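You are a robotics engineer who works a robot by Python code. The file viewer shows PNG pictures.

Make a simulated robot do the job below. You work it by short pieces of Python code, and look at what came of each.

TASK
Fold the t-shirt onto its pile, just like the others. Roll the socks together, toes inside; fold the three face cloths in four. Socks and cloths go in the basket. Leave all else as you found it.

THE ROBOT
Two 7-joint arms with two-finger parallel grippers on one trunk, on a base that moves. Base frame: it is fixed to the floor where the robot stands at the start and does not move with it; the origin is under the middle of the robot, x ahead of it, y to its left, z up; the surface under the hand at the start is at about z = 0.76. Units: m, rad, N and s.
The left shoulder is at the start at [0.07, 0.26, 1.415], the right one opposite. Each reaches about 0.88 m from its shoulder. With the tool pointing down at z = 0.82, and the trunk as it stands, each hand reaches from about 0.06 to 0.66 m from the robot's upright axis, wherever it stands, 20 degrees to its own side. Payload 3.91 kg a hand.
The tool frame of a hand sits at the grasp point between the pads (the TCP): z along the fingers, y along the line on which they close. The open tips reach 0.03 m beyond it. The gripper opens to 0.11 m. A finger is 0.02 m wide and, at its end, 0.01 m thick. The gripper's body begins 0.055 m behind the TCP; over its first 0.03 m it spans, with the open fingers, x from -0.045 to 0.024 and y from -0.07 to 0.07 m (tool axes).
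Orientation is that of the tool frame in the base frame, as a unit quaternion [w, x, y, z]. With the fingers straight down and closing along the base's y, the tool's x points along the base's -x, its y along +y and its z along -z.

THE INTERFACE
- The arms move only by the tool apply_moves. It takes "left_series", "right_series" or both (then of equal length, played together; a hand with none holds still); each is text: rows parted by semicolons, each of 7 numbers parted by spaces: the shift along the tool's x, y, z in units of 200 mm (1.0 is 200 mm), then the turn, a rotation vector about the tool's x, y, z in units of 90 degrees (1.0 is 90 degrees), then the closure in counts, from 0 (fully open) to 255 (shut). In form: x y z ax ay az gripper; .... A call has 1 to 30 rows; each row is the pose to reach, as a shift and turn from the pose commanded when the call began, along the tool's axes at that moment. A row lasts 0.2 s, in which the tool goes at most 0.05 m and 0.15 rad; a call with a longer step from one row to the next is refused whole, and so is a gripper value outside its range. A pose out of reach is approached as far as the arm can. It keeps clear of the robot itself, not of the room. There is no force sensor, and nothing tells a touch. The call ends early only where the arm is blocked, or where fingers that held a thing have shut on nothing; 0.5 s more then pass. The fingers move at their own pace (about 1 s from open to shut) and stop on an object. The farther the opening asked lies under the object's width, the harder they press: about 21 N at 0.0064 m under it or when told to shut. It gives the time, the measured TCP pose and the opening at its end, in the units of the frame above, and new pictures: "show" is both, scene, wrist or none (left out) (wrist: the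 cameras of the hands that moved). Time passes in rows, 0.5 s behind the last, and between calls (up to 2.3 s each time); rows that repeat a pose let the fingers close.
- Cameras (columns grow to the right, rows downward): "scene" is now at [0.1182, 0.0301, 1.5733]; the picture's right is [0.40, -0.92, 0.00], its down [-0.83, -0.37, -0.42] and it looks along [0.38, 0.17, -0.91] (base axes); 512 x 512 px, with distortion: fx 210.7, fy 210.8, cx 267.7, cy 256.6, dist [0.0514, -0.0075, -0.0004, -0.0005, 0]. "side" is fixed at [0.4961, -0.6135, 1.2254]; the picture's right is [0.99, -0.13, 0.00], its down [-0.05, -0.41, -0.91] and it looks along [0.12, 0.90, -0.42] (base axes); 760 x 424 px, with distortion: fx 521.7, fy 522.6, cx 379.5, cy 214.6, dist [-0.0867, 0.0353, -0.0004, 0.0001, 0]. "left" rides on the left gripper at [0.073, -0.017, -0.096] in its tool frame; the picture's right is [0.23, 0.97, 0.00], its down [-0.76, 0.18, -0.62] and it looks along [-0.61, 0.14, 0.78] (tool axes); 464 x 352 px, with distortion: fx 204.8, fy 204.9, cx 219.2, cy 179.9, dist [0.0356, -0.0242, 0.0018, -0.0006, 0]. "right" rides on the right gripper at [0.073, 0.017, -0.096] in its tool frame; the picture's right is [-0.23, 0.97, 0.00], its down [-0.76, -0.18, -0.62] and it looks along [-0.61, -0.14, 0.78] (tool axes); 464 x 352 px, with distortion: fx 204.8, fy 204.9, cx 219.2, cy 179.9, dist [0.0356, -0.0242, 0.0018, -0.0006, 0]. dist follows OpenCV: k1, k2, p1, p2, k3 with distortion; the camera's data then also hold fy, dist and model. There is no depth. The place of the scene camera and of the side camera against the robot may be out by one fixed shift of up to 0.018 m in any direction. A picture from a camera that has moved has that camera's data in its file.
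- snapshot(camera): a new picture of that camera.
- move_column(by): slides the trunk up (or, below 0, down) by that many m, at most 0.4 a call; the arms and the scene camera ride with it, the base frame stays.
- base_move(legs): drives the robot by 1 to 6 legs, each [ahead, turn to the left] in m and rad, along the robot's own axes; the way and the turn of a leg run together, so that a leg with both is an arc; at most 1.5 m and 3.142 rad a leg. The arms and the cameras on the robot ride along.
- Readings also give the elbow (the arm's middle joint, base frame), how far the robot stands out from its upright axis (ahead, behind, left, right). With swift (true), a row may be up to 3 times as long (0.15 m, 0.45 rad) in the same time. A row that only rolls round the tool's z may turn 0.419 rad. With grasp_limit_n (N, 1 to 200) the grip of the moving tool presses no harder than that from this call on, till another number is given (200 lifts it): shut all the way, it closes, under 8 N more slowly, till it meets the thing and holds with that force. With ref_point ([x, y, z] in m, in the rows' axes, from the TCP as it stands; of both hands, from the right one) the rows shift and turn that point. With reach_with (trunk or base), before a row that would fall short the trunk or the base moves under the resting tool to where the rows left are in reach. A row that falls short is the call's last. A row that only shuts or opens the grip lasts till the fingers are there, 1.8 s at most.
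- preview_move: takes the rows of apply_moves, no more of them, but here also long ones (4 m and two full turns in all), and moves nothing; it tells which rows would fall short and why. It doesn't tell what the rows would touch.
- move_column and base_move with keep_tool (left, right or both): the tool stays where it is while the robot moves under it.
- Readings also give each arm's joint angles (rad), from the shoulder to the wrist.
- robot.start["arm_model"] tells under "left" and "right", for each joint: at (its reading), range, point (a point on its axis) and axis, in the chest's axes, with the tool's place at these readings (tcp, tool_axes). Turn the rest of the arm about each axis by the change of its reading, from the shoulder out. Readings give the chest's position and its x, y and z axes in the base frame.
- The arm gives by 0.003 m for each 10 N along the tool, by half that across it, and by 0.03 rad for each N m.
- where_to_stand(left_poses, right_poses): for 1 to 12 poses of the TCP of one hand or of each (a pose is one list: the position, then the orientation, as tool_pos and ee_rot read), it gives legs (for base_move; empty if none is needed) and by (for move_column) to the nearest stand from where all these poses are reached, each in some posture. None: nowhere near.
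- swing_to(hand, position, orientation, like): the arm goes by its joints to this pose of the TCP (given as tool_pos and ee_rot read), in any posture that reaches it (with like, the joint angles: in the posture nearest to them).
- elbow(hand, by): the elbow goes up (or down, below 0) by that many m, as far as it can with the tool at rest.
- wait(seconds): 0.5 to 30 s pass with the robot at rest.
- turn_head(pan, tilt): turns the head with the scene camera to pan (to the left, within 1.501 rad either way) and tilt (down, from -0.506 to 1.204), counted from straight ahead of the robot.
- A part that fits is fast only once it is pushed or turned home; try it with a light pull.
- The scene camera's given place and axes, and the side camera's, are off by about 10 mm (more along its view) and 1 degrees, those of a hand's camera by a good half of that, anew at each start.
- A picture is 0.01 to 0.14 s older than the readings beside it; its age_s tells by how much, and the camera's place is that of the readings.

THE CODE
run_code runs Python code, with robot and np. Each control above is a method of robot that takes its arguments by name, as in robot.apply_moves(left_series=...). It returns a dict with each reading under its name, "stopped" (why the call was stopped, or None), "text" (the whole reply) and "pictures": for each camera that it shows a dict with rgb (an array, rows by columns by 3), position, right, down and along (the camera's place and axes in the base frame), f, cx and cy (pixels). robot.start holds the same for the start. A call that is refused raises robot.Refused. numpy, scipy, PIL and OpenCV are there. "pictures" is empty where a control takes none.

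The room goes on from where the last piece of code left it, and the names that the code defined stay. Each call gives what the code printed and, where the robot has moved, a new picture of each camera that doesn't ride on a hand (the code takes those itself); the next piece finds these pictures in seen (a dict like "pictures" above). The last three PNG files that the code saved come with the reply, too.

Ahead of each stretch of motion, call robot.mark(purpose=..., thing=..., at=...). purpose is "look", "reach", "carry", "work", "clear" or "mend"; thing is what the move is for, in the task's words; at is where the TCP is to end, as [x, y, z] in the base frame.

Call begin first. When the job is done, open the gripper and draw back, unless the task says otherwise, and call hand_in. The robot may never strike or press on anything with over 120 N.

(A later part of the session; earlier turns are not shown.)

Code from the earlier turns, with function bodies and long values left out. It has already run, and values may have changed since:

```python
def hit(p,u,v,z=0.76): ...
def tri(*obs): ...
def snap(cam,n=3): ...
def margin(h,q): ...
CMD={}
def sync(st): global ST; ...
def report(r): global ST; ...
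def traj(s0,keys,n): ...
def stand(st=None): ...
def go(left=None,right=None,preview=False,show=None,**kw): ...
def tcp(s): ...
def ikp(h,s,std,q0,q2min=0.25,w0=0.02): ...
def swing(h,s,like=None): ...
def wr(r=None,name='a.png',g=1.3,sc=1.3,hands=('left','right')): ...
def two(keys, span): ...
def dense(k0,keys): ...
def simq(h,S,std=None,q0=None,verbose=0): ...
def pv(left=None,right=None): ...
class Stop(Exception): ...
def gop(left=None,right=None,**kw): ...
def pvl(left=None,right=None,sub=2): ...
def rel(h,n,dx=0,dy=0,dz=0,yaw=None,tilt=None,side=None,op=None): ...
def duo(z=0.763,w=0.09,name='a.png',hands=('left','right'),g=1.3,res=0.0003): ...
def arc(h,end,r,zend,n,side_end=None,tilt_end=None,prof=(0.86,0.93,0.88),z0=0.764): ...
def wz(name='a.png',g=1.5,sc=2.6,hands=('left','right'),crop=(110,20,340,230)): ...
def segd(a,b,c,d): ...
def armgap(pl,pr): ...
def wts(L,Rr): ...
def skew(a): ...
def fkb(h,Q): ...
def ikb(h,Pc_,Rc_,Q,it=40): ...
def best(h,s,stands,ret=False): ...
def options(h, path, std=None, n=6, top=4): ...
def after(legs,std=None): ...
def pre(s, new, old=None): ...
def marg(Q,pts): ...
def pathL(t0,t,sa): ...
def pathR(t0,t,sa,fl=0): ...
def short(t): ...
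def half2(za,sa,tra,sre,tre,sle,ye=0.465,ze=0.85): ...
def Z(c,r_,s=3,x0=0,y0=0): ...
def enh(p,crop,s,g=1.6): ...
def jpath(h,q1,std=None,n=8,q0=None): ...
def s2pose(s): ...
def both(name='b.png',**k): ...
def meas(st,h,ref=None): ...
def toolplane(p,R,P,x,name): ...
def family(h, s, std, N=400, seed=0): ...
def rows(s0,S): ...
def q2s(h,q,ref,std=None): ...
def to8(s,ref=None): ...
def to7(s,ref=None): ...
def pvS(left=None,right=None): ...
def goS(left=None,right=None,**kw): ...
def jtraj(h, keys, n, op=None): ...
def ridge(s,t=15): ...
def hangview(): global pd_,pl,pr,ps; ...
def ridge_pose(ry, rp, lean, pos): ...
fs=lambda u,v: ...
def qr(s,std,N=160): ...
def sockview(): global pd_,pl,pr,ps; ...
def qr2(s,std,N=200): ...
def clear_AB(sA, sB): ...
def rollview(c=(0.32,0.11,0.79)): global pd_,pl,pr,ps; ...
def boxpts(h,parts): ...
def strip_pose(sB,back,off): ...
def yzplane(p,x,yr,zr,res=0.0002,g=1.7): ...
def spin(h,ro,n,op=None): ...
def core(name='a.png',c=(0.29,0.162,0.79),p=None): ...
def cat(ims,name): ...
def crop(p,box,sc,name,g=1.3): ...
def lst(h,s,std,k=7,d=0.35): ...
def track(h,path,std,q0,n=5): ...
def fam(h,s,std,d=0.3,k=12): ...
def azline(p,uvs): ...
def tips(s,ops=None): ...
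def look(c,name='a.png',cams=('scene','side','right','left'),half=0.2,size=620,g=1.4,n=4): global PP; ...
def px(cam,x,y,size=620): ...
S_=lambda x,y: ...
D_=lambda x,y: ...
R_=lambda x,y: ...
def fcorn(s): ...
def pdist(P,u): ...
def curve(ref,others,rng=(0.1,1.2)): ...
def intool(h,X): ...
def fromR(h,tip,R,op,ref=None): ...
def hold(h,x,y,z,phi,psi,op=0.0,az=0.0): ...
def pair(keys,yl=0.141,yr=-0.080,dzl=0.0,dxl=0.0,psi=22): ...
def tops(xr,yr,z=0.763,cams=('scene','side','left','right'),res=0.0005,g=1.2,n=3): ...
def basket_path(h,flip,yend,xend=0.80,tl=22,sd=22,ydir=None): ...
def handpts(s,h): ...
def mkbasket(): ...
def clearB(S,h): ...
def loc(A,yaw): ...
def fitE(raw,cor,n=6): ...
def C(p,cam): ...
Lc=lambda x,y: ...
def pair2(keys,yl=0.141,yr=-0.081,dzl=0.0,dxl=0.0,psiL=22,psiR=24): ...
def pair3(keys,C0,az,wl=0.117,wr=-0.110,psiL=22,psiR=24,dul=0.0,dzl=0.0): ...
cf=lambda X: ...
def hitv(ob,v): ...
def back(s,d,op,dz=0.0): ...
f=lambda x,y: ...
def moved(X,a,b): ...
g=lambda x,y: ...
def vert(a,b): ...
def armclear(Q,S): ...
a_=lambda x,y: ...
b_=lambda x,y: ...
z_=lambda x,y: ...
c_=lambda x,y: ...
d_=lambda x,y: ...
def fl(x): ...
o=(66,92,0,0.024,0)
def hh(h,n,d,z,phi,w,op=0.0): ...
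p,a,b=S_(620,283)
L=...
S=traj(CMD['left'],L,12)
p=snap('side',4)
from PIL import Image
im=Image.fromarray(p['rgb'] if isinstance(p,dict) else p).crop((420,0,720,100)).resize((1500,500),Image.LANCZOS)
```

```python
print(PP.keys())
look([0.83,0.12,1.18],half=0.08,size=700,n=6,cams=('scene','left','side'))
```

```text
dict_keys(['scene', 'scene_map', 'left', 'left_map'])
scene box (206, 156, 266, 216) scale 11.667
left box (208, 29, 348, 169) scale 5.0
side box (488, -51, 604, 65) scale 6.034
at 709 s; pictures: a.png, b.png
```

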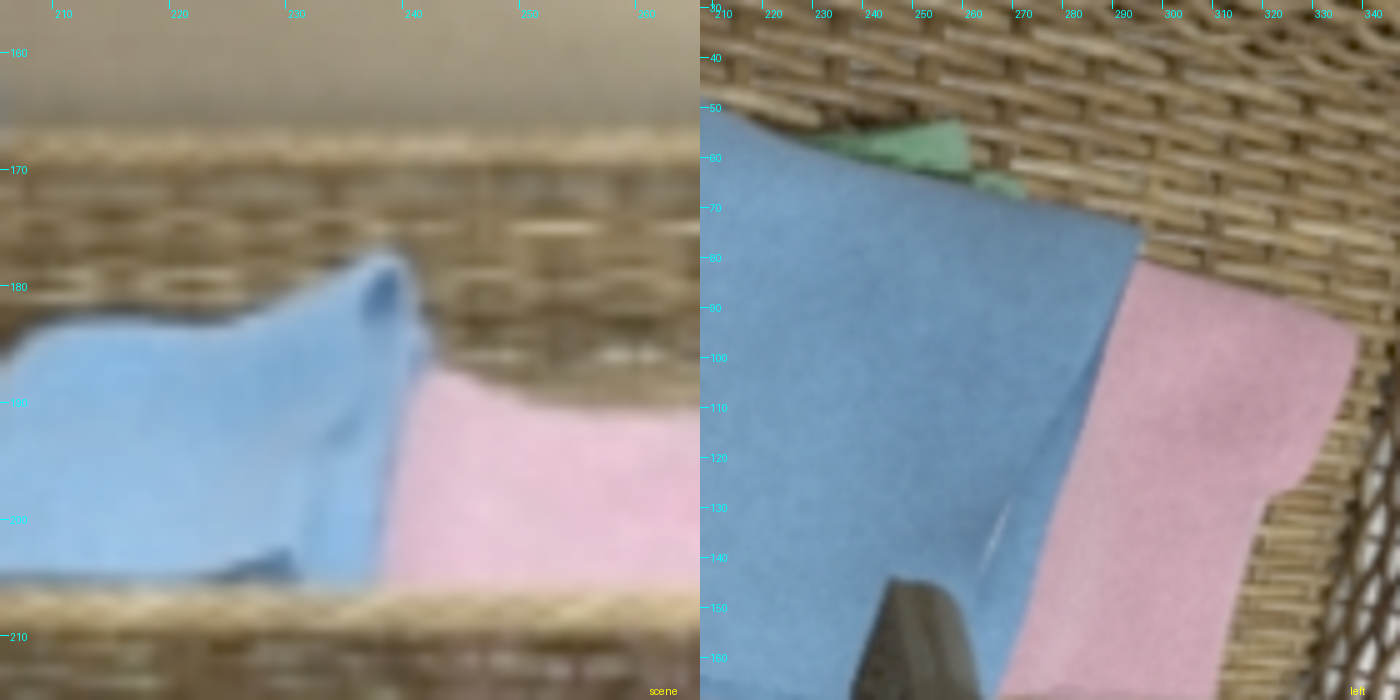

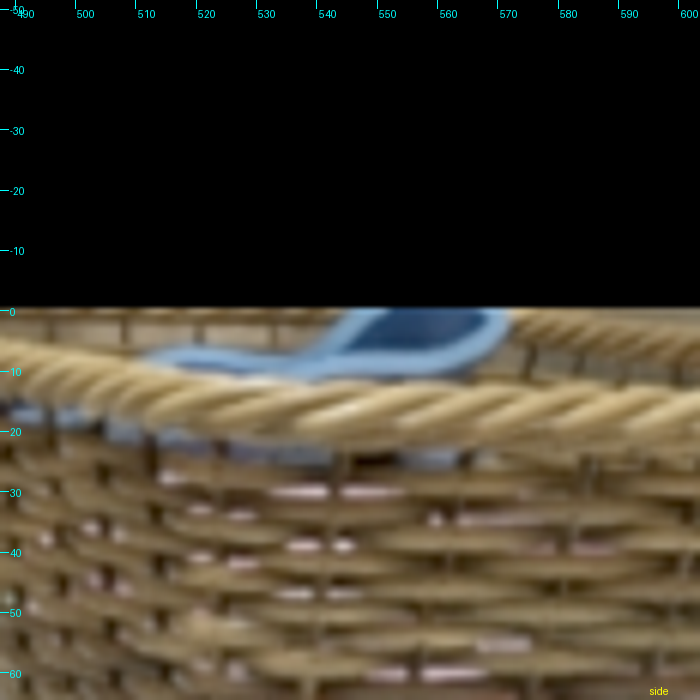

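```python
pp=PP['side']
def hity(pp,u,v,y):
    a=np.array(hit(pp,u,v,1.0)); 
    if len(a)==2: a=np.r_[a,1.0]
    b=np.array(hit(pp,u,v,1.1)); 
    if len(b)==2: b=np.r_[b,1.1]
    d=b-a
    return a+d*(y-a[1])/d[1]
for nm,(u,v) in dict(loopbottom=(555,9),loopright=(571,1),topleft=(512,8),mid=(538,9),lower1=(520,22),lower2=(560,25),pink=(540,30),loopleft=(549,0)).items():
    print(nm,np.round(hity(pp,u,v,0.118),3))
print(tri(S_(400,275),Lc(1140,232)))
print(tri(S_(428,345),Lc(1140,250)))
print(tri(S_(328,440),Lc(1000,520)))
for key in [[(4,0.815,0.165,1.25,183,-28,22,0.006),(7,0.838,0.125,1.225,183,-33,27,0.004),(10,0.843,0.122,1.172,183,-33,27,0.004),(12,0.843,0.122,1.172,183,-33,27,0.004)]]:
    print(pv(key,None)); S=traj(CMD['left'],key,12); print(clearB(S,'left'))
```

```text
loopbottom [0.842 0.118 1.178]
loopright [0.864 0.118 1.189]
topleft [0.779 0.118 1.179]
mid [0.817 0.118 1.178]
lower1 [0.792 0.118 1.16 ]
lower2 [0.853 0.118 1.157]
pink [0.823 0.118 1.15 ]
loopleft [0.832 0.118 1.19 ]
(array([0.858 , 0.1173, 1.1852]), [array([-1.3,  1.5]), array([ 6.2, -2.6])])
(array([0.8567, 0.1081, 1.1674]), [array([-0.5,  0.6]), array([ 2.3, -0.9])])
(array([0.7931, 0.1305, 1.1731]), [array([-1.5,  1.2]), array([ 5.1, -1.7])])
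every row is in reach
[0.0941 0.0997 0.098  0.0943 0.09   0.0859 0.0823 0.0739 0.0626 0.0525 0.0525 0.0525]
at 709 s; pictures: scene, side
```

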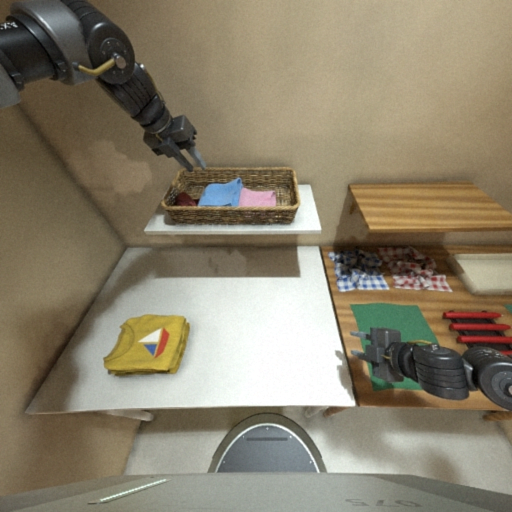

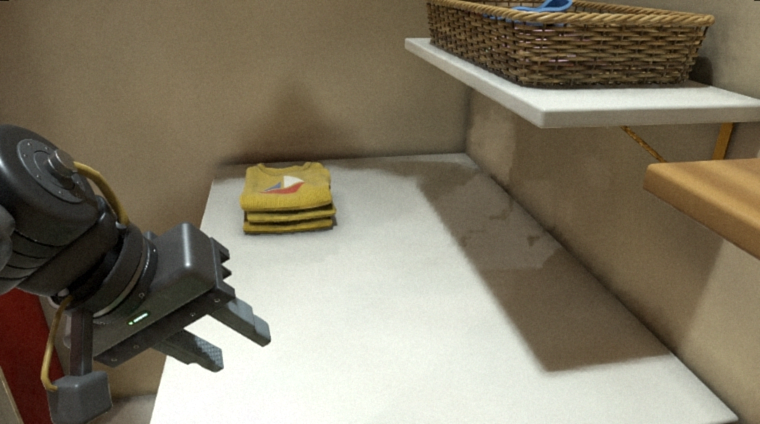

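```python
key=[(4,0.822,0.165,1.252,183,-28,22,0.008),(7,0.846,0.131,1.222,183,-33,27,0.004),(11,0.849,0.129,1.171,183,-33,27,0.004),(12,0.849,0.129,1.171,183,-33,27,0.004)]
print(pv(key,None)); S=traj(CMD['left'],key,12); print(clearB(S,'left')); print(np.round(tips(S[-1]),3))
robot.mark(purpose='work',thing='blue face cloth',at=[0.835,0.14,1.194])
r=gop(key,None)
look([0.83,0.12,1.17],half=0.11,size=700,n=4,cams=('scene','left','side'))
```

```text
every row is in reach
[0.0954 0.103  0.1017 0.0997 0.0958 0.0836 0.074  0.0677 0.0632 0.0573 0.0514 0.0514]
[[0.841 0.13  1.165]
 [0.858 0.131 1.176]
 [0.84  0.127 1.166]
 [0.857 0.128 1.177]]
t 711.8 stopped: None base [0.043, -0.023, 0.06] chest z 1.3792
  left tip [  0.8492   0.1289   1.1711 182.8678 -33.141   26.8965   0.0036] err mm [ 0.2 -0.1  0.1] q [ 1.67  0.23 -1.85  0.82 -0.7   0.3  -0.92] elb [0.466, 0.322, 1.409]
  right tip [  0.43    -0.2503   0.9302  39.4352  37.984    0.       0.0386 -56.3923] err mm [-0.  -0.3  0.2] q [ 0.63  1.17 -1.56  2.3  -0.09 -0.75  0.15] elb [0.2511, -0.607, 1.237]
scene box (205, 157, 269, 221) scale 10.938
left box (77, 24, 381, 328) scale 2.303
side box (466, -65, 624, 93) scale 4.43
at 712 s; pictures: scene, side, a.png, b.png
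```

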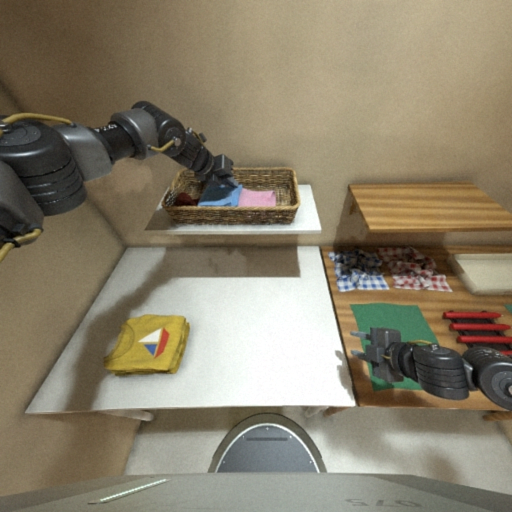

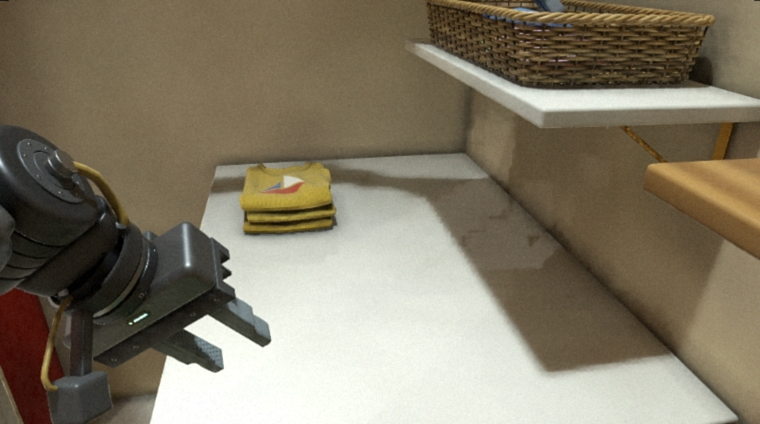

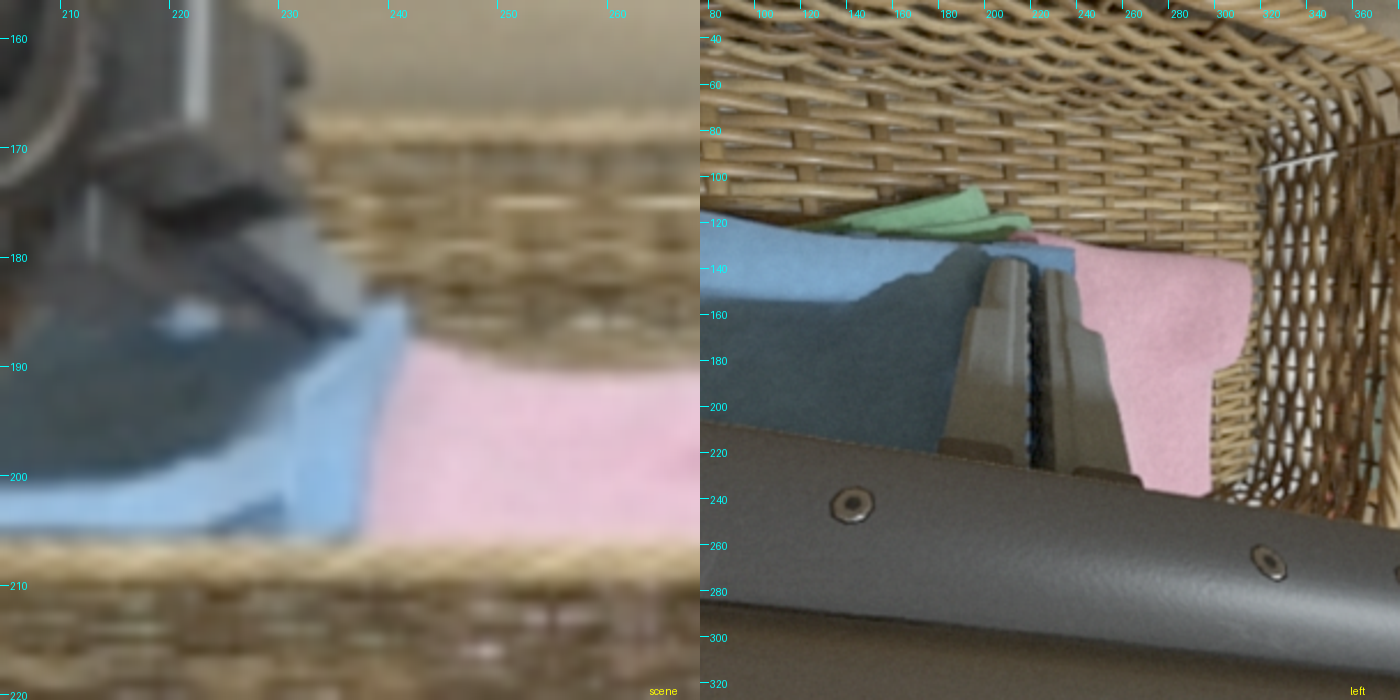

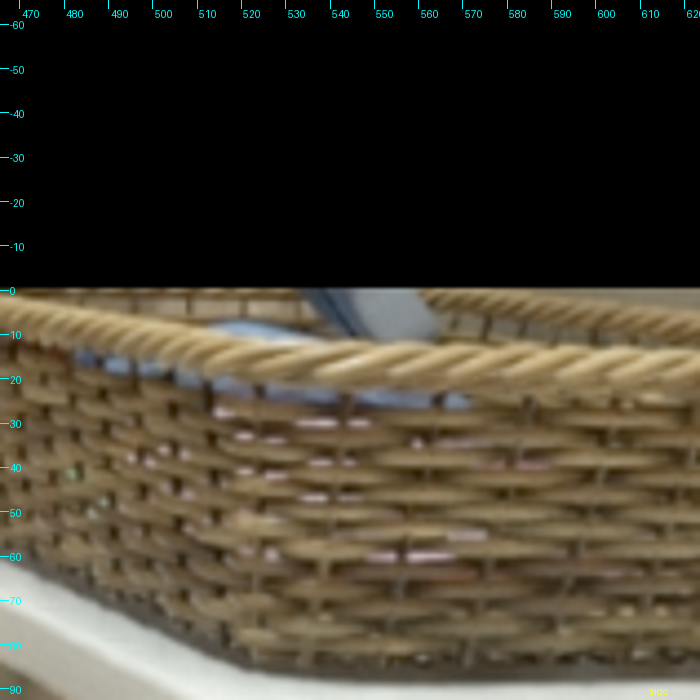

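```python
key=[(2,0.850,0.129,1.161,183,-33,27,0.004),(3,0.850,0.129,1.161,183,-33,27,0.004)]
r=gop(key,None)
look([0.83,0.12,1.17],half=0.11,size=700,n=4,cams=('scene','left'))
```

```text
t 712.8 stopped: None base [0.043, -0.023, 0.06] chest z 1.3793
  left tip [  0.8493   0.1287   1.1613 182.88   -33.1721  26.9279   0.0034] err mm [-0.7 -0.3  0.3] q [ 1.66  0.23 -1.85  0.81 -0.68  0.29 -0.93] elb [0.467, 0.321, 1.403]
  right tip [  0.43    -0.2502   0.9302  39.4204  38.1189   0.       0.0386 -56.3258] err mm [ 0.  -0.2  0.2] q [ 0.63  1.17 -1.56  2.3  -0.09 -0.75  0.15] elb [0.2511, -0.607, 1.237]
scene box (205, 157, 269, 221) scale 10.938
left box (75, 16, 397, 338) scale 2.174
at 713 s; pictures: scene, side, a.png
```

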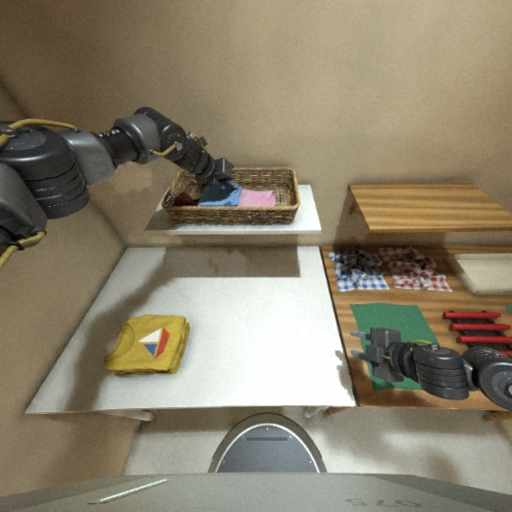

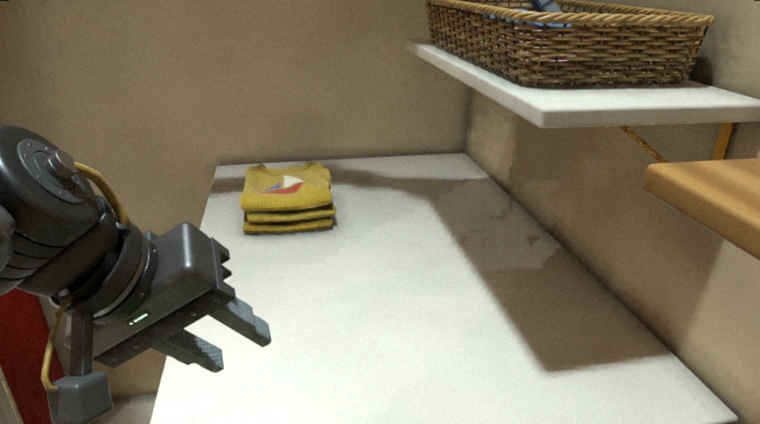

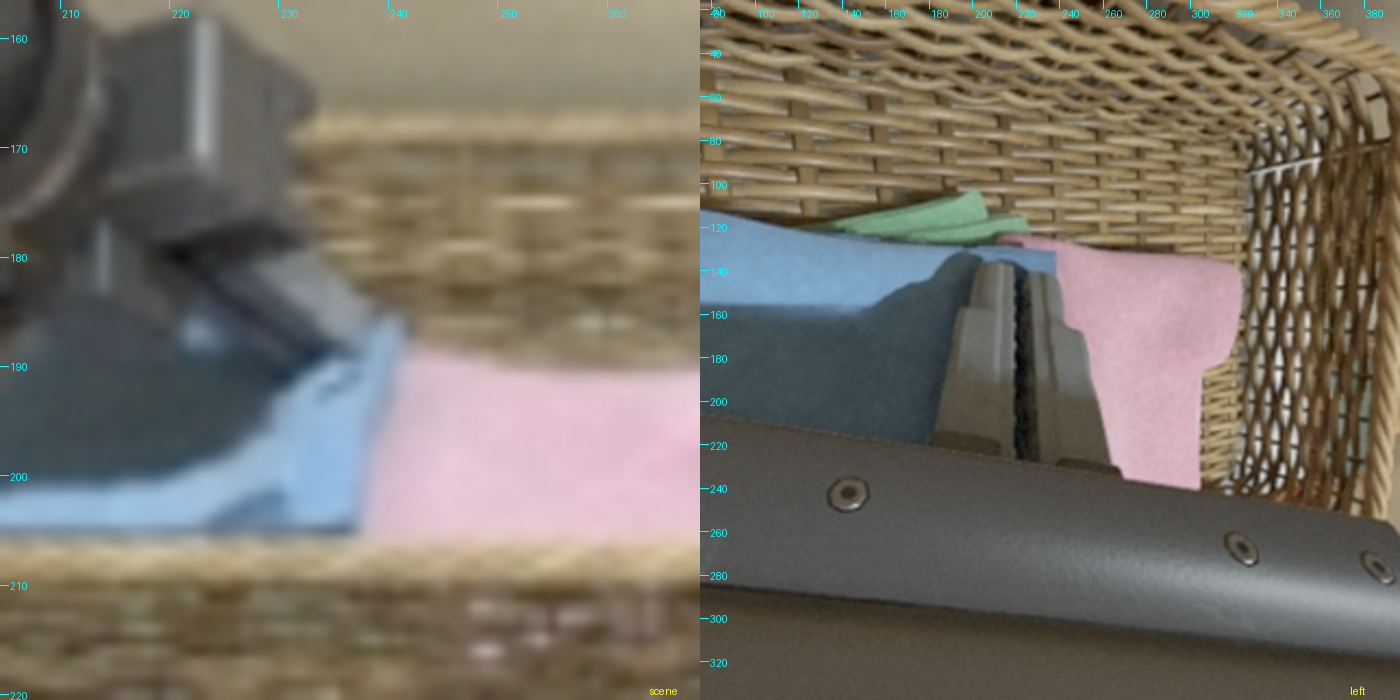

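```python
key=[(2,0.847,0.130,1.19,183,-33,27,0.004),(5,0.825,0.135,1.245,183,-31,24,0.02),(8,0.775,0.14,1.27,183,-28,20,0.05)]
print(pv(key,None)); S=traj(CMD['left'],key,8); print(clearB(S,'left'))
robot.mark(purpose='clear',thing='blue face cloth',at=[0.762,0.15,1.295])
r=gop(key,None)
look([0.81,0.13,1.16],half=0.17,size=760,n=4,cams=('scene','left','side'))
```

```text
every row is in reach
[0.0532 0.0641 0.0721 0.0837 0.0898 0.0934 0.095  0.0879]
t 714.9 stopped: None base [0.043, -0.023, 0.06] chest z 1.3781
  left tip [  0.7749   0.1406   1.2703 183.1814 -28.1385  20.1495   0.0505] err mm [-0.1  0.6  0.3] q [ 1.92  0.34 -1.82  1.19 -0.98  0.22 -0.69] elb [0.436, 0.361, 1.498]
  right tip [  0.4302  -0.2503   0.9303  39.4204  38.1189   0.       0.0386 -56.3258] err mm [ 0.2 -0.3  0.3] q [ 0.63  1.17 -1.56  2.3  -0.1  -0.76  0.16] elb [0.251, -0.608, 1.236]
scene box (183, 144, 283, 244) scale 7.6
left box (44, -36, 338, 258) scale 2.585
side box (407, -100, 649, 142) scale 3.14
at 715 s; pictures: scene, side, a.png, b.png
```

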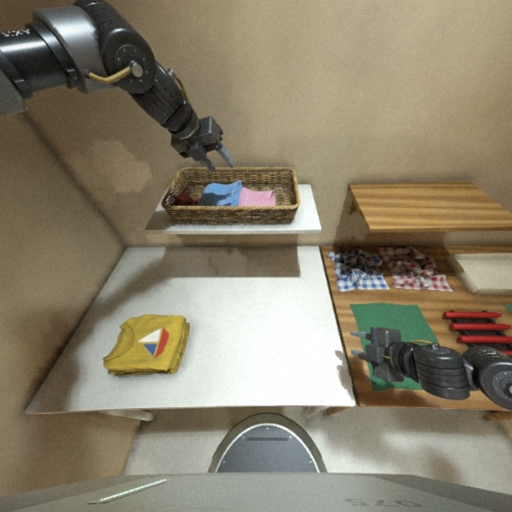

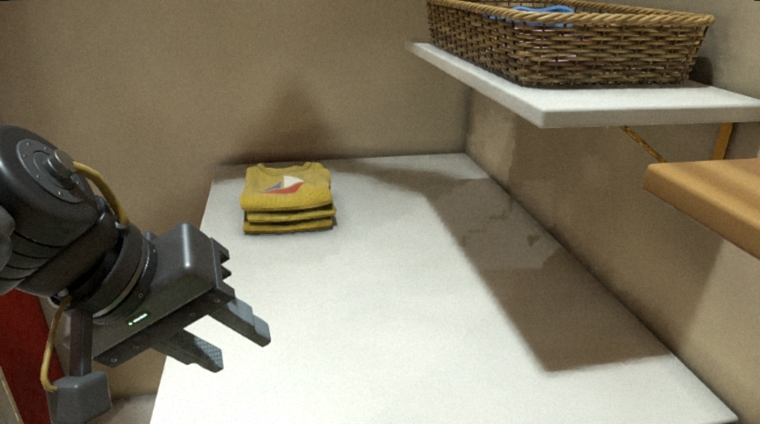

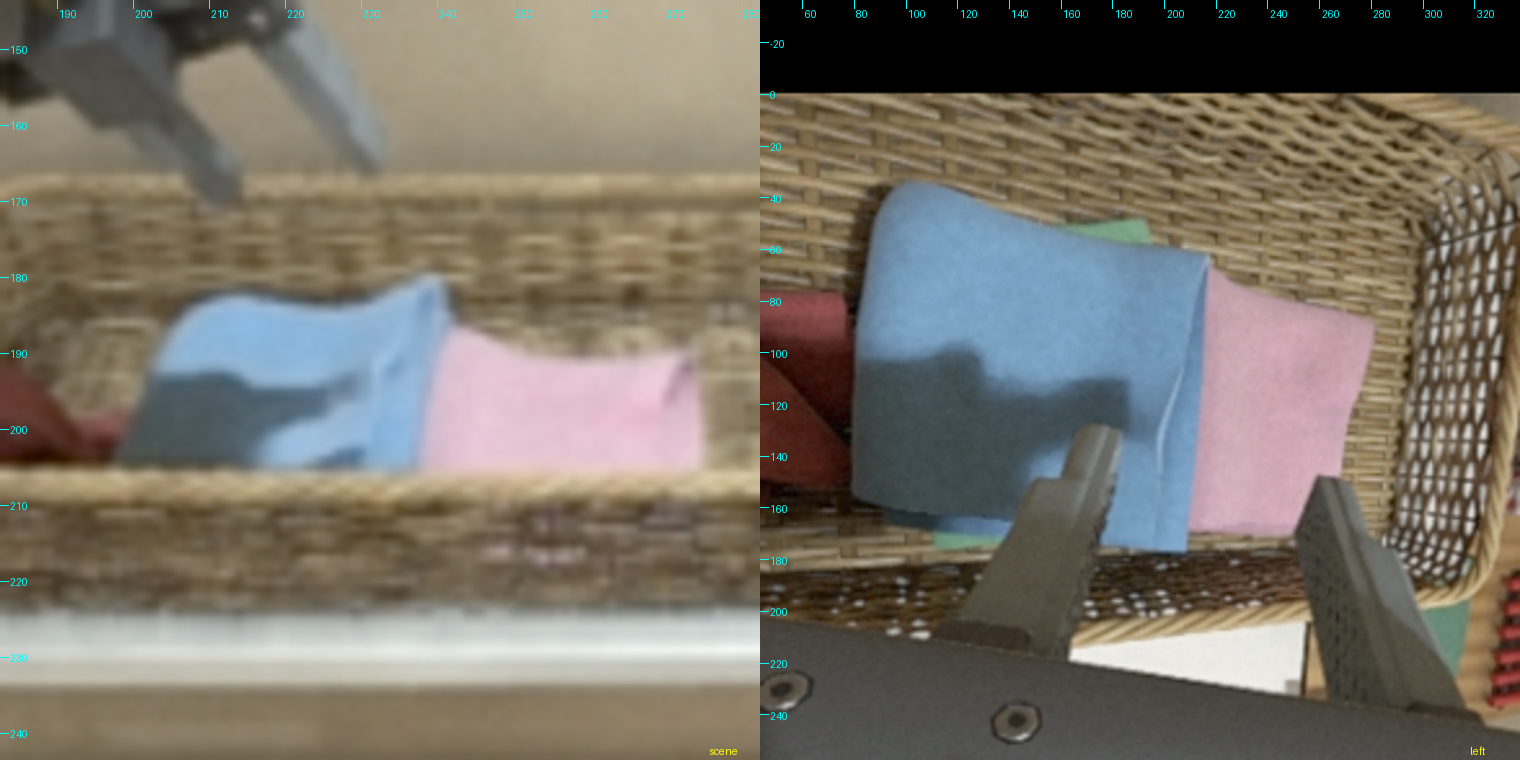

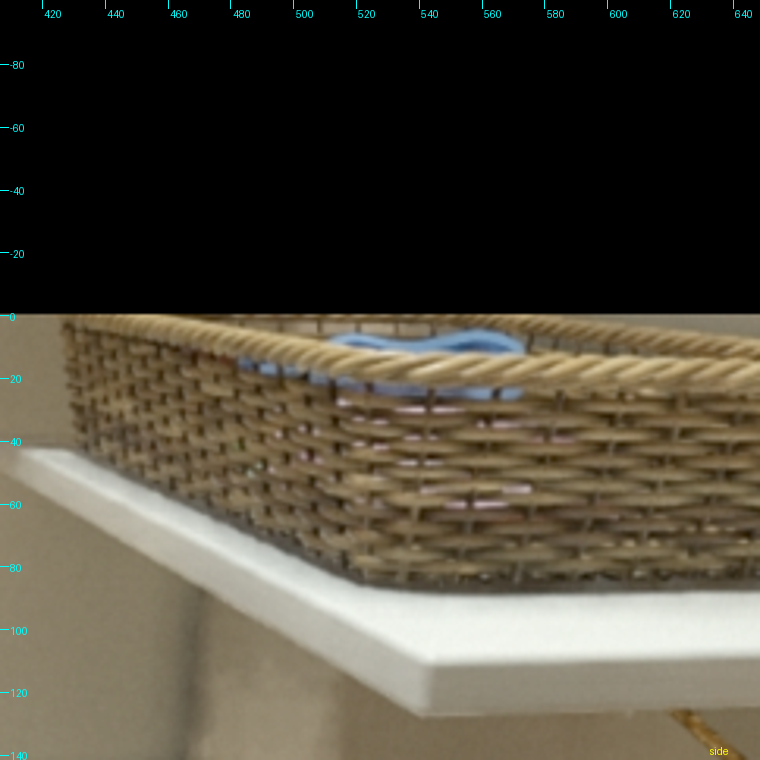

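```python
print('far right top',tri(S_(430,277),Lc(1208,256)))
print('far left',tri(S_(225,297),Lc(910,183)))
print(np.round(hity(PP['side'],558,5,0.12),3))
p=snap('left',6)
im=Image.fromarray(p['rgb'] if isinstance(p,dict) else p); im.resize((im.width*3,im.height*3),Image.LANCZOS).save('a.png')
p=snap('scene',6)
im=Image.fromarray(p['rgb'] if isinstance(p,dict) else p); im.resize((im.width*3,im.height*3),Image.LANCZOS).save('b.png')
im=Image.fromarray(robot.start['pictures']['scene']['rgb']); im.resize((im.width*3,im.height*3),Image.LANCZOS).save('c.png')
```

```text
far right top (array([0.8576, 0.1149, 1.1866]), [array([ 0.1, -0.1]), array([-0.2,  0.1])])
far left (array([0.8632, 0.2151, 1.1698]), [array([-0.9,  0.2]), array([ 3.7, -0.4])])
[0.847 0.12  1.183]
at 715 s; pictures: a.png, b.png, c.png
```

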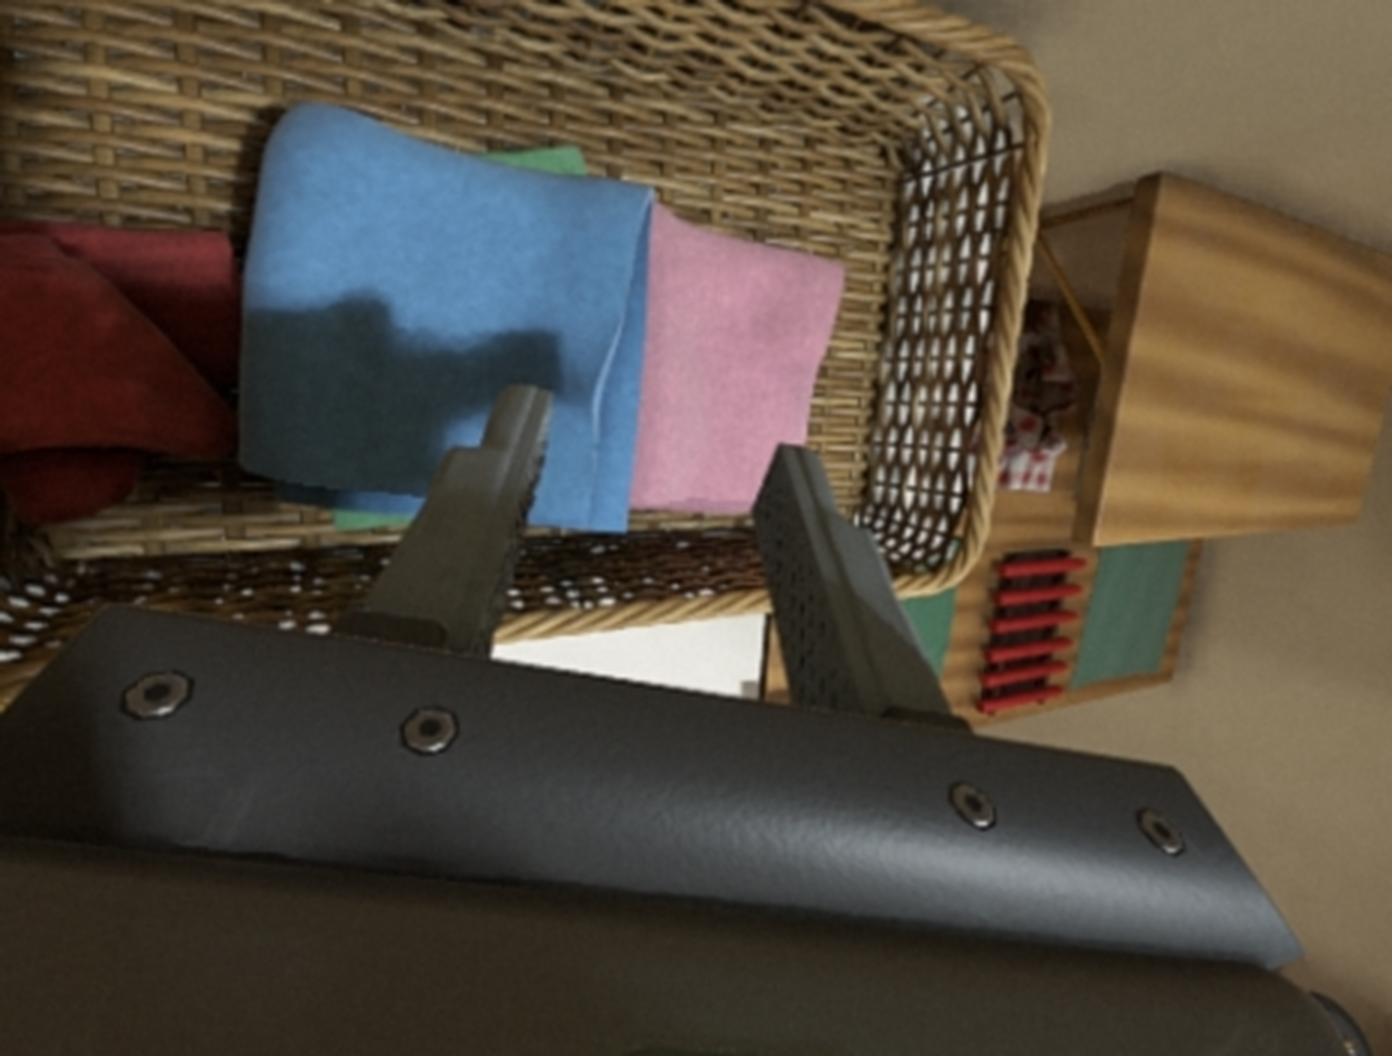

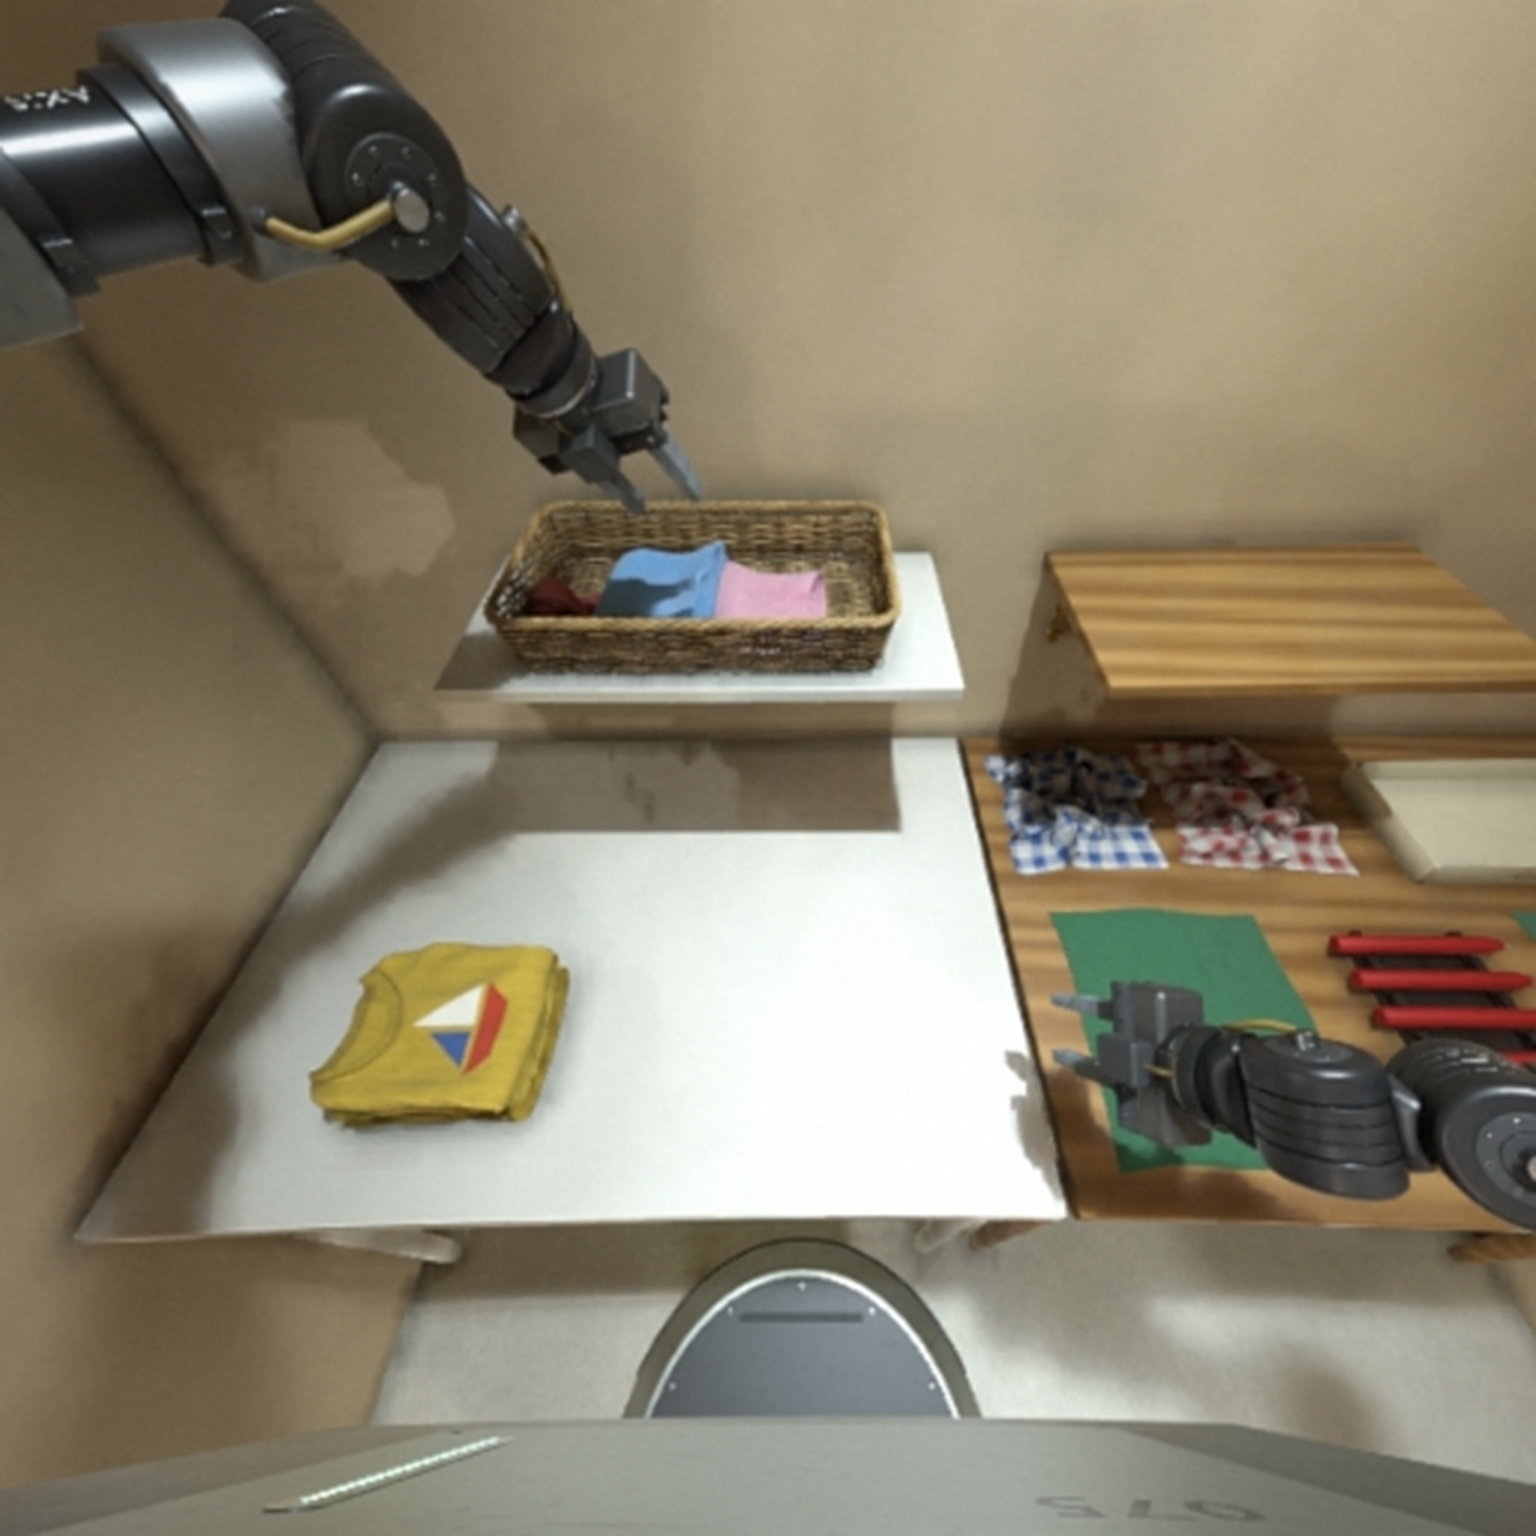

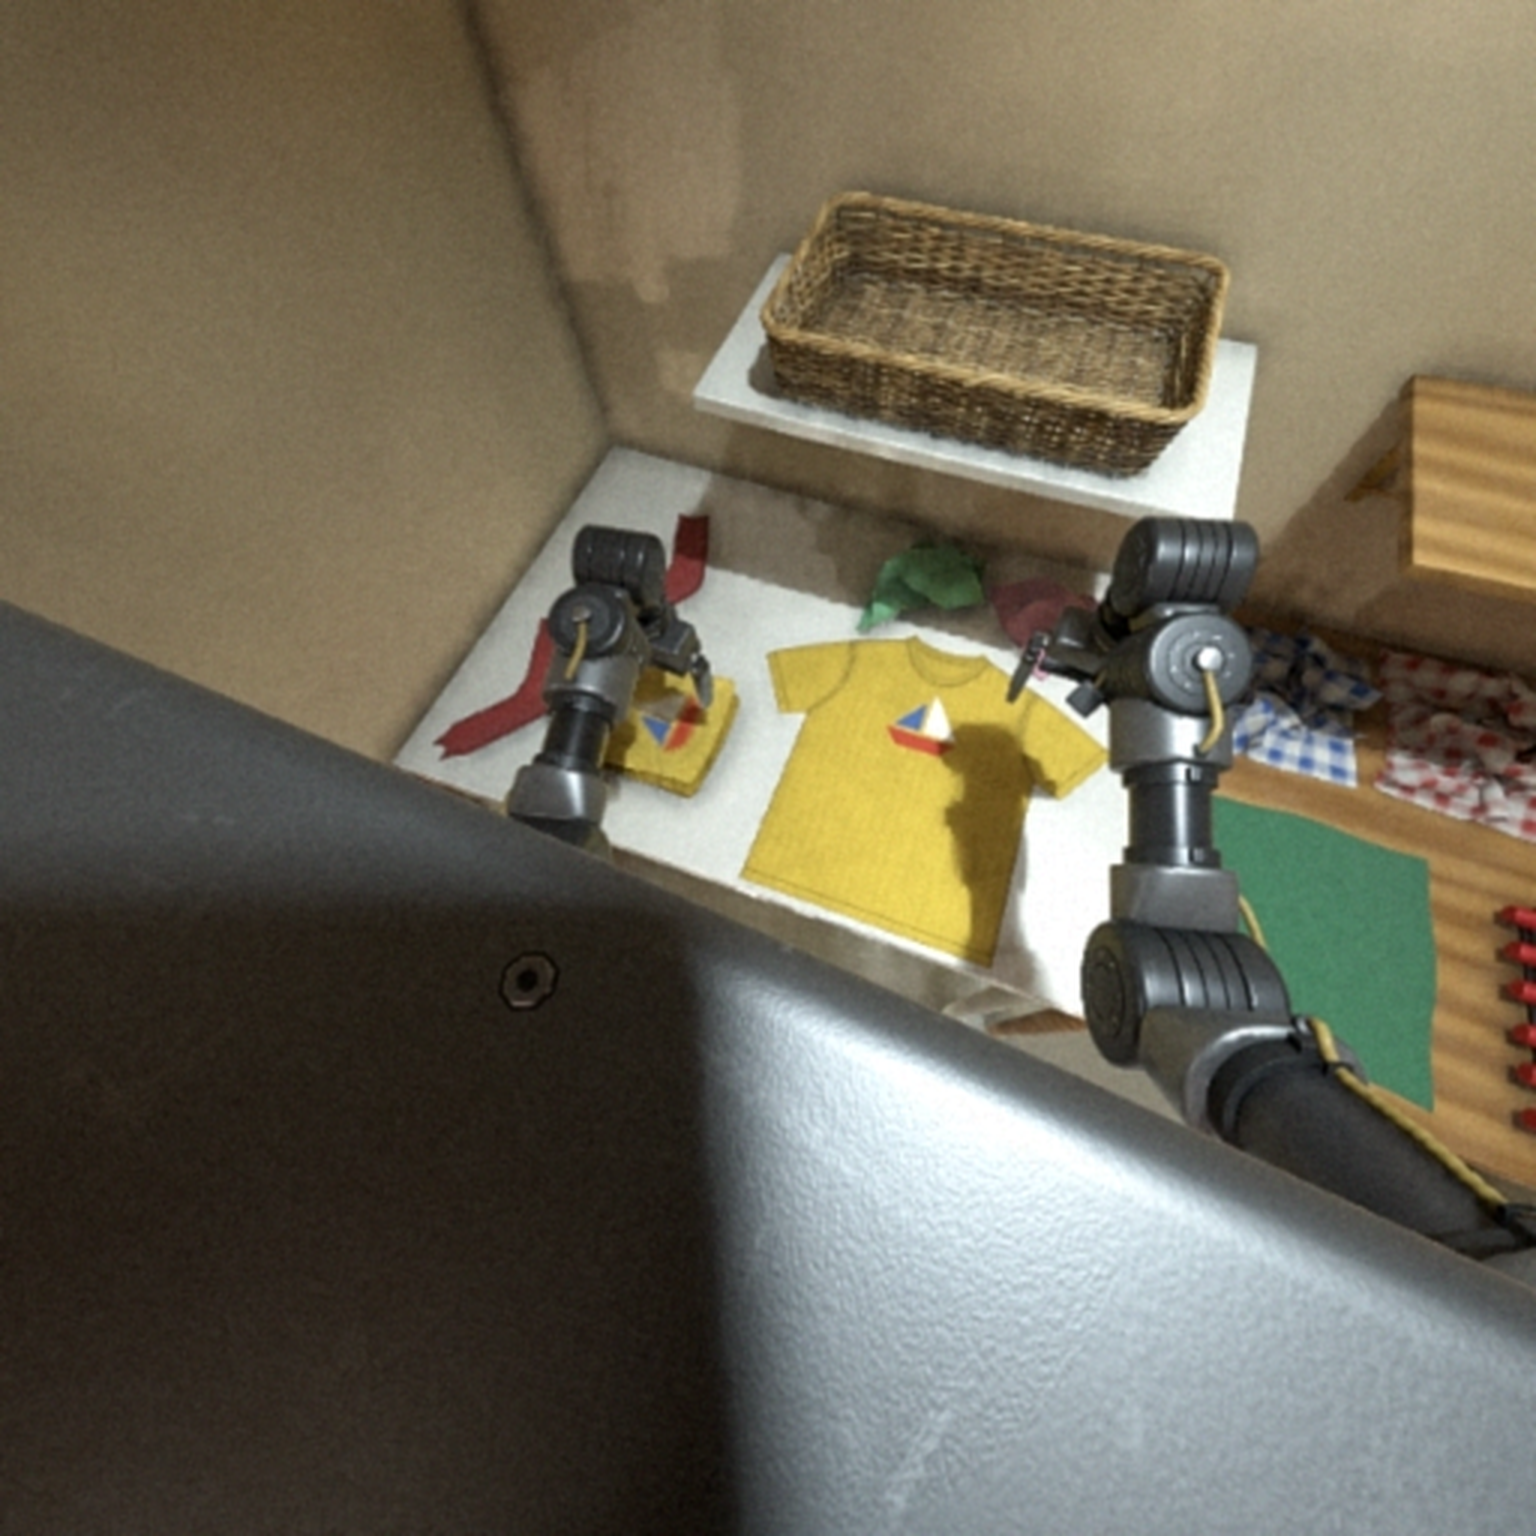

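```python
L=[(5,0.66,0.165,1.268,183,-24,16,0.09),(9,0.575,0.18,1.22,183,-18,10,0.11),(12,0.53,0.19,1.15,183,-14,6,0.11)]
R0=CMD['right'].copy(); R1=R0.copy(); R1[6]=0.11
Rk=[(9,*R1),(12,*R1)]
print(pv(L,Rk)); S=traj(CMD['left'],L,12); print(clearB(S,'left')); print(np.round(S,3))
simq('left',S,verbose=True)
```

```text
Traceback (most recent call last):
  File "code24", line 6, in pv
    a[h+'_series'],mx=rows(CMD[h],traj(CMD[h],k,n))
                      ~~~~^^^^^^^^^^^^^^^^^^^^^^^^^
  File "code106", line 2, in rows
    p0,Ra=s2pose(s0);out=[];pp,Rp=p0,Ra;mx=[0,0];wp=np.zeros(3)
          ~~~~~~^^^^
  File "code84", line 4, in s2pose
    R=ori(*s[3:6])
  File "code11", line 5, in ori
    return Rz(yaw*D)@Ry(-tilt*D)@Rx(side*D)@R0
           ~~~~~~~~~~~~~~~~~~~~~~~~~~~~~~~~^~~
ValueError: matmul: Input operand 1 has a mismatch in its core dimension 0, with gufunc signature (n?,k),(k,m?)->(n?,m?) (size 8 is different from 3)
at 715 s; pictures: none, as the robot has not moved
```

```python
R0=np.diag([-1.,1.,-1.])
from scipy.spatial.transform import Rotation as _Ro
print([k for k in r.keys()])
def _q(h):
    for k in r.keys():
        if h in k and 'rot' in k: return np.array(r[k])
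    if h in r and isinstance(r[h],dict): return np.array(r[h]['ee_rot'])
for h in ('left','right'):
    q=_q(h); 
    Rm=_Ro.from_quat(np.r_[q[1:],q[0]]).as_matrix()
    p_,Ra_=s2pose(CMD[h])
    print(h,'angle diff deg',np.degrees(_Ro.from_matrix(Rm.T@Ra_).magnitude()),np.round(p_,3))
rr1=CMD['right'].copy(); rr1[6]=0.11
Lk=[(5,0.66,0.165,1.268,183,-24,16,0.09),(9,0.575,0.18,1.22,183,-18,10,0.11),(12,0.53,0.19,1.15,183,-14,6,0.11)]
Rk=[(9,*rr1),(12,*rr1)]
print(pv(Lk,Rk)); S=traj(CMD['left'],Lk,12); print(clearB(S,'left')); print(np.round(S,3))
_=simq('left',S,verbose=True)
```

```text
['stopped', 'text', 't', 'left_tool_pos', 'left_ee_rot', 'left_opening', 'left_joint angles', 'left_elbow', 'right_tool_pos', 'right_ee_rot', 'right_opening', 'right_joint angles', 'right_elbow', "left joints allow a turn about the tool's z of", 'trunk travel left (down, up)', 'robot x, y, heading', 'stands out', 'chest position', 'chest axes', 'head pan, tilt', 'pictures']
left angle diff deg 0.22112006644116772 [0.761 0.15  1.295]
right angle diff deg 0.3985353620249348 [ 0.416 -0.262  0.954]
every row is in reach
[0.0778 0.0649 0.0562 0.0581 0.0672 0.073  0.0804 0.0913 0.1049 0.1214 0.1304 0.1237]
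[[  0.76    0.143   1.27  183.    -27.648  19.648   0.056]
 [  0.738   0.148   1.27  183.    -26.98   18.98    0.064]
 [  0.712   0.154   1.269 183.    -26.089  18.089   0.073]
 [  0.685   0.16    1.269 183.    -25.065  17.065   0.083]
 [  0.66    0.165   1.268 183.    -24.     16.      0.09 ]
 [  0.638   0.169   1.263 183.    -22.733  14.733   0.097]
 [  0.615   0.173   1.252 183.    -21.176  13.176   0.103]
 [  0.594   0.176   1.236 183.    -19.532  11.532   0.108]
 [  0.575   0.18    1.22  183.    -18.     10.      0.11 ]
 [  0.556   0.184   1.196 183.    -16.393   8.393   0.11 ]
 [  0.539   0.188   1.167 183.    -14.836   6.836   0.11 ]
 [  0.53    0.19    1.15  183.    -14.      6.      0.11 ]]
l 1 [ 1.93  0.38 -1.81  1.27 -1.    0.19 -0.65] 0.0 elb [0.43 0.37 1.5 ] wr [0.66 0.21 1.45]
l 2 [ 1.95  0.42 -1.79  1.38 -1.03  0.16 -0.6 ] 0.0 elb [0.42 0.39 1.5 ] wr [0.64 0.21 1.46]
l 3 [ 1.97  0.47 -1.77  1.5  -1.06  0.13 -0.53] 0.0 elb [0.41 0.4  1.51] wr [0.62 0.22 1.46]
l 4 [ 1.99  0.51 -1.76  1.61 -1.1   0.11 -0.46] 0.0 elb [0.4  0.42 1.51] wr [0.59 0.22 1.46]
l 5 [ 2.    0.54 -1.75  1.71 -1.14  0.1  -0.4 ] 0.0 elb [0.4  0.43 1.52] wr [0.57 0.22 1.46]
l 6 [ 2.02  0.56 -1.75  1.79 -1.17  0.09 -0.34] 0.0 elb [0.39 0.43 1.52] wr [0.55 0.22 1.46]
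l 7 [ 2.02  0.57 -1.75  1.87 -1.2   0.09 -0.27] 0.0 elb [0.39 0.44 1.52] wr [0.54 0.22 1.45]
l 8 [ 2.01  0.58 -1.76  1.94 -1.22  0.07 -0.21] 0.0 elb [0.39 0.44 1.52] wr [0.52 0.22 1.44]
l 9 [ 2.    0.58 -1.77  2.01 -1.23  0.06 -0.15] 0.0 elb [0.39 0.44 1.51] wr [0.51 0.21 1.43]
l 10 [ 1.97  0.58 -1.79  2.07 -1.24  0.03 -0.1 ] 0.0 elb [0.39 0.44 1.5 ] wr [0.49 0.21 1.4 ]
l 11 [ 1.93  0.58 -1.81  2.12 -1.25 -0.02 -0.05] 0.0 elb [0.4  0.44 1.49] wr [0.48 0.21 1.38]
l 12 [ 1.91  0.58 -1.83  2.14 -1.25 -0.05 -0.03] 0.0 elb [0.4  0.44 1.48] wr [0.48 0.21 1.36]
at 715 s; pictures: scene, side
```

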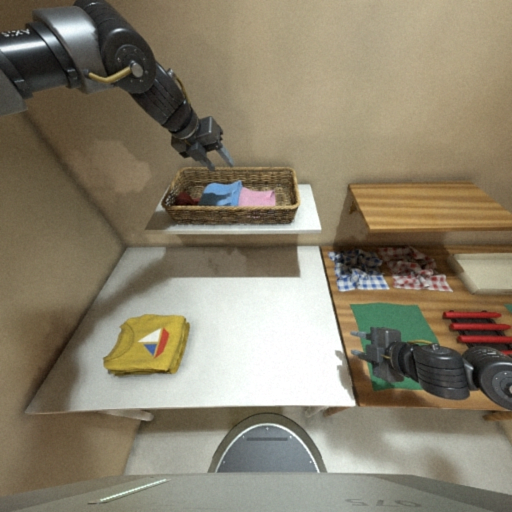

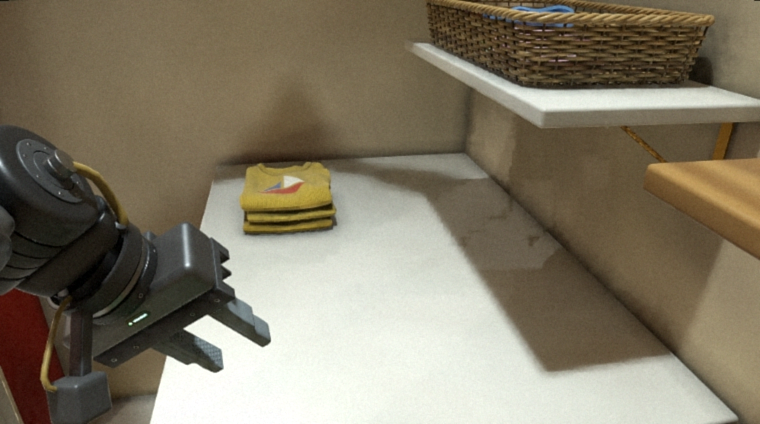

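```python
Lk=[(5,0.66,0.15,1.268,183,-24,16,0.09),(9,0.575,0.15,1.22,183,-18,10,0.11),(12,0.53,0.15,1.15,183,-14,6,0.11)]
robot.mark(purpose='clear',thing='basket',at=[0.523,0.153,1.179])
r=gop(Lk,Rk)
p=snap('left',6)
im=Image.fromarray(p['rgb'] if isinstance(p,dict) else p); im.resize((im.width*3,im.height*3),Image.LANCZOS).save('a.png')
p=snap('side',6)
a=Image.fromarray(p['rgb'] if isinstance(p,dict) else p); b=Image.fromarray(robot.start['pictures']['side']['rgb'])
o=Image.new('RGB',(1520,1696)); o.paste(b.resize((1520,848),Image.LANCZOS),(0,0)); o.paste(a.resize((1520,848),Image.LANCZOS),(0,848)); o.save('b.png')
```

```text
t 717.8 stopped: None base [0.043, -0.023, 0.06] chest z 1.38
  left tip [  0.5296   0.1501   1.1501 183.185  -13.9839   6.1674   0.1075] err mm [-0.4  0.1  0.1] q [ 1.94  0.46 -1.88  2.13 -1.18 -0.05  0.07] elb [0.42, 0.401, 1.498]
  right tip [  0.4301  -0.2502   0.9297  39.6093  37.9682   0.       0.108  -56.2181] err mm [ 0.1 -0.2 -0.3] q [ 0.62  1.17 -1.56  2.29 -0.09 -0.75  0.15] elb [0.251, -0.607, 1.237]
Traceback (most recent call last):
  File "code376", line 4, in <module>
    p=snap('left',6)
  File "code10", line 3, in snap
    def snap(cam,n=3): return C(avg(cam,n),cam)
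                              ~^^^^^^^^^^^^^^^^
  File "code273", line 3, in C
    def C(p,cam): return corr(p,CALIB[cam])
                         ~~~~^^^^^^^^^^^^^^
  File "code9", line 33, in corr
    q=dict(p);R=Rm(p)
                ~~^^^
TypeError: 'numpy.ndarray' object is not callable
at 718 s; pictures: scene, side
```

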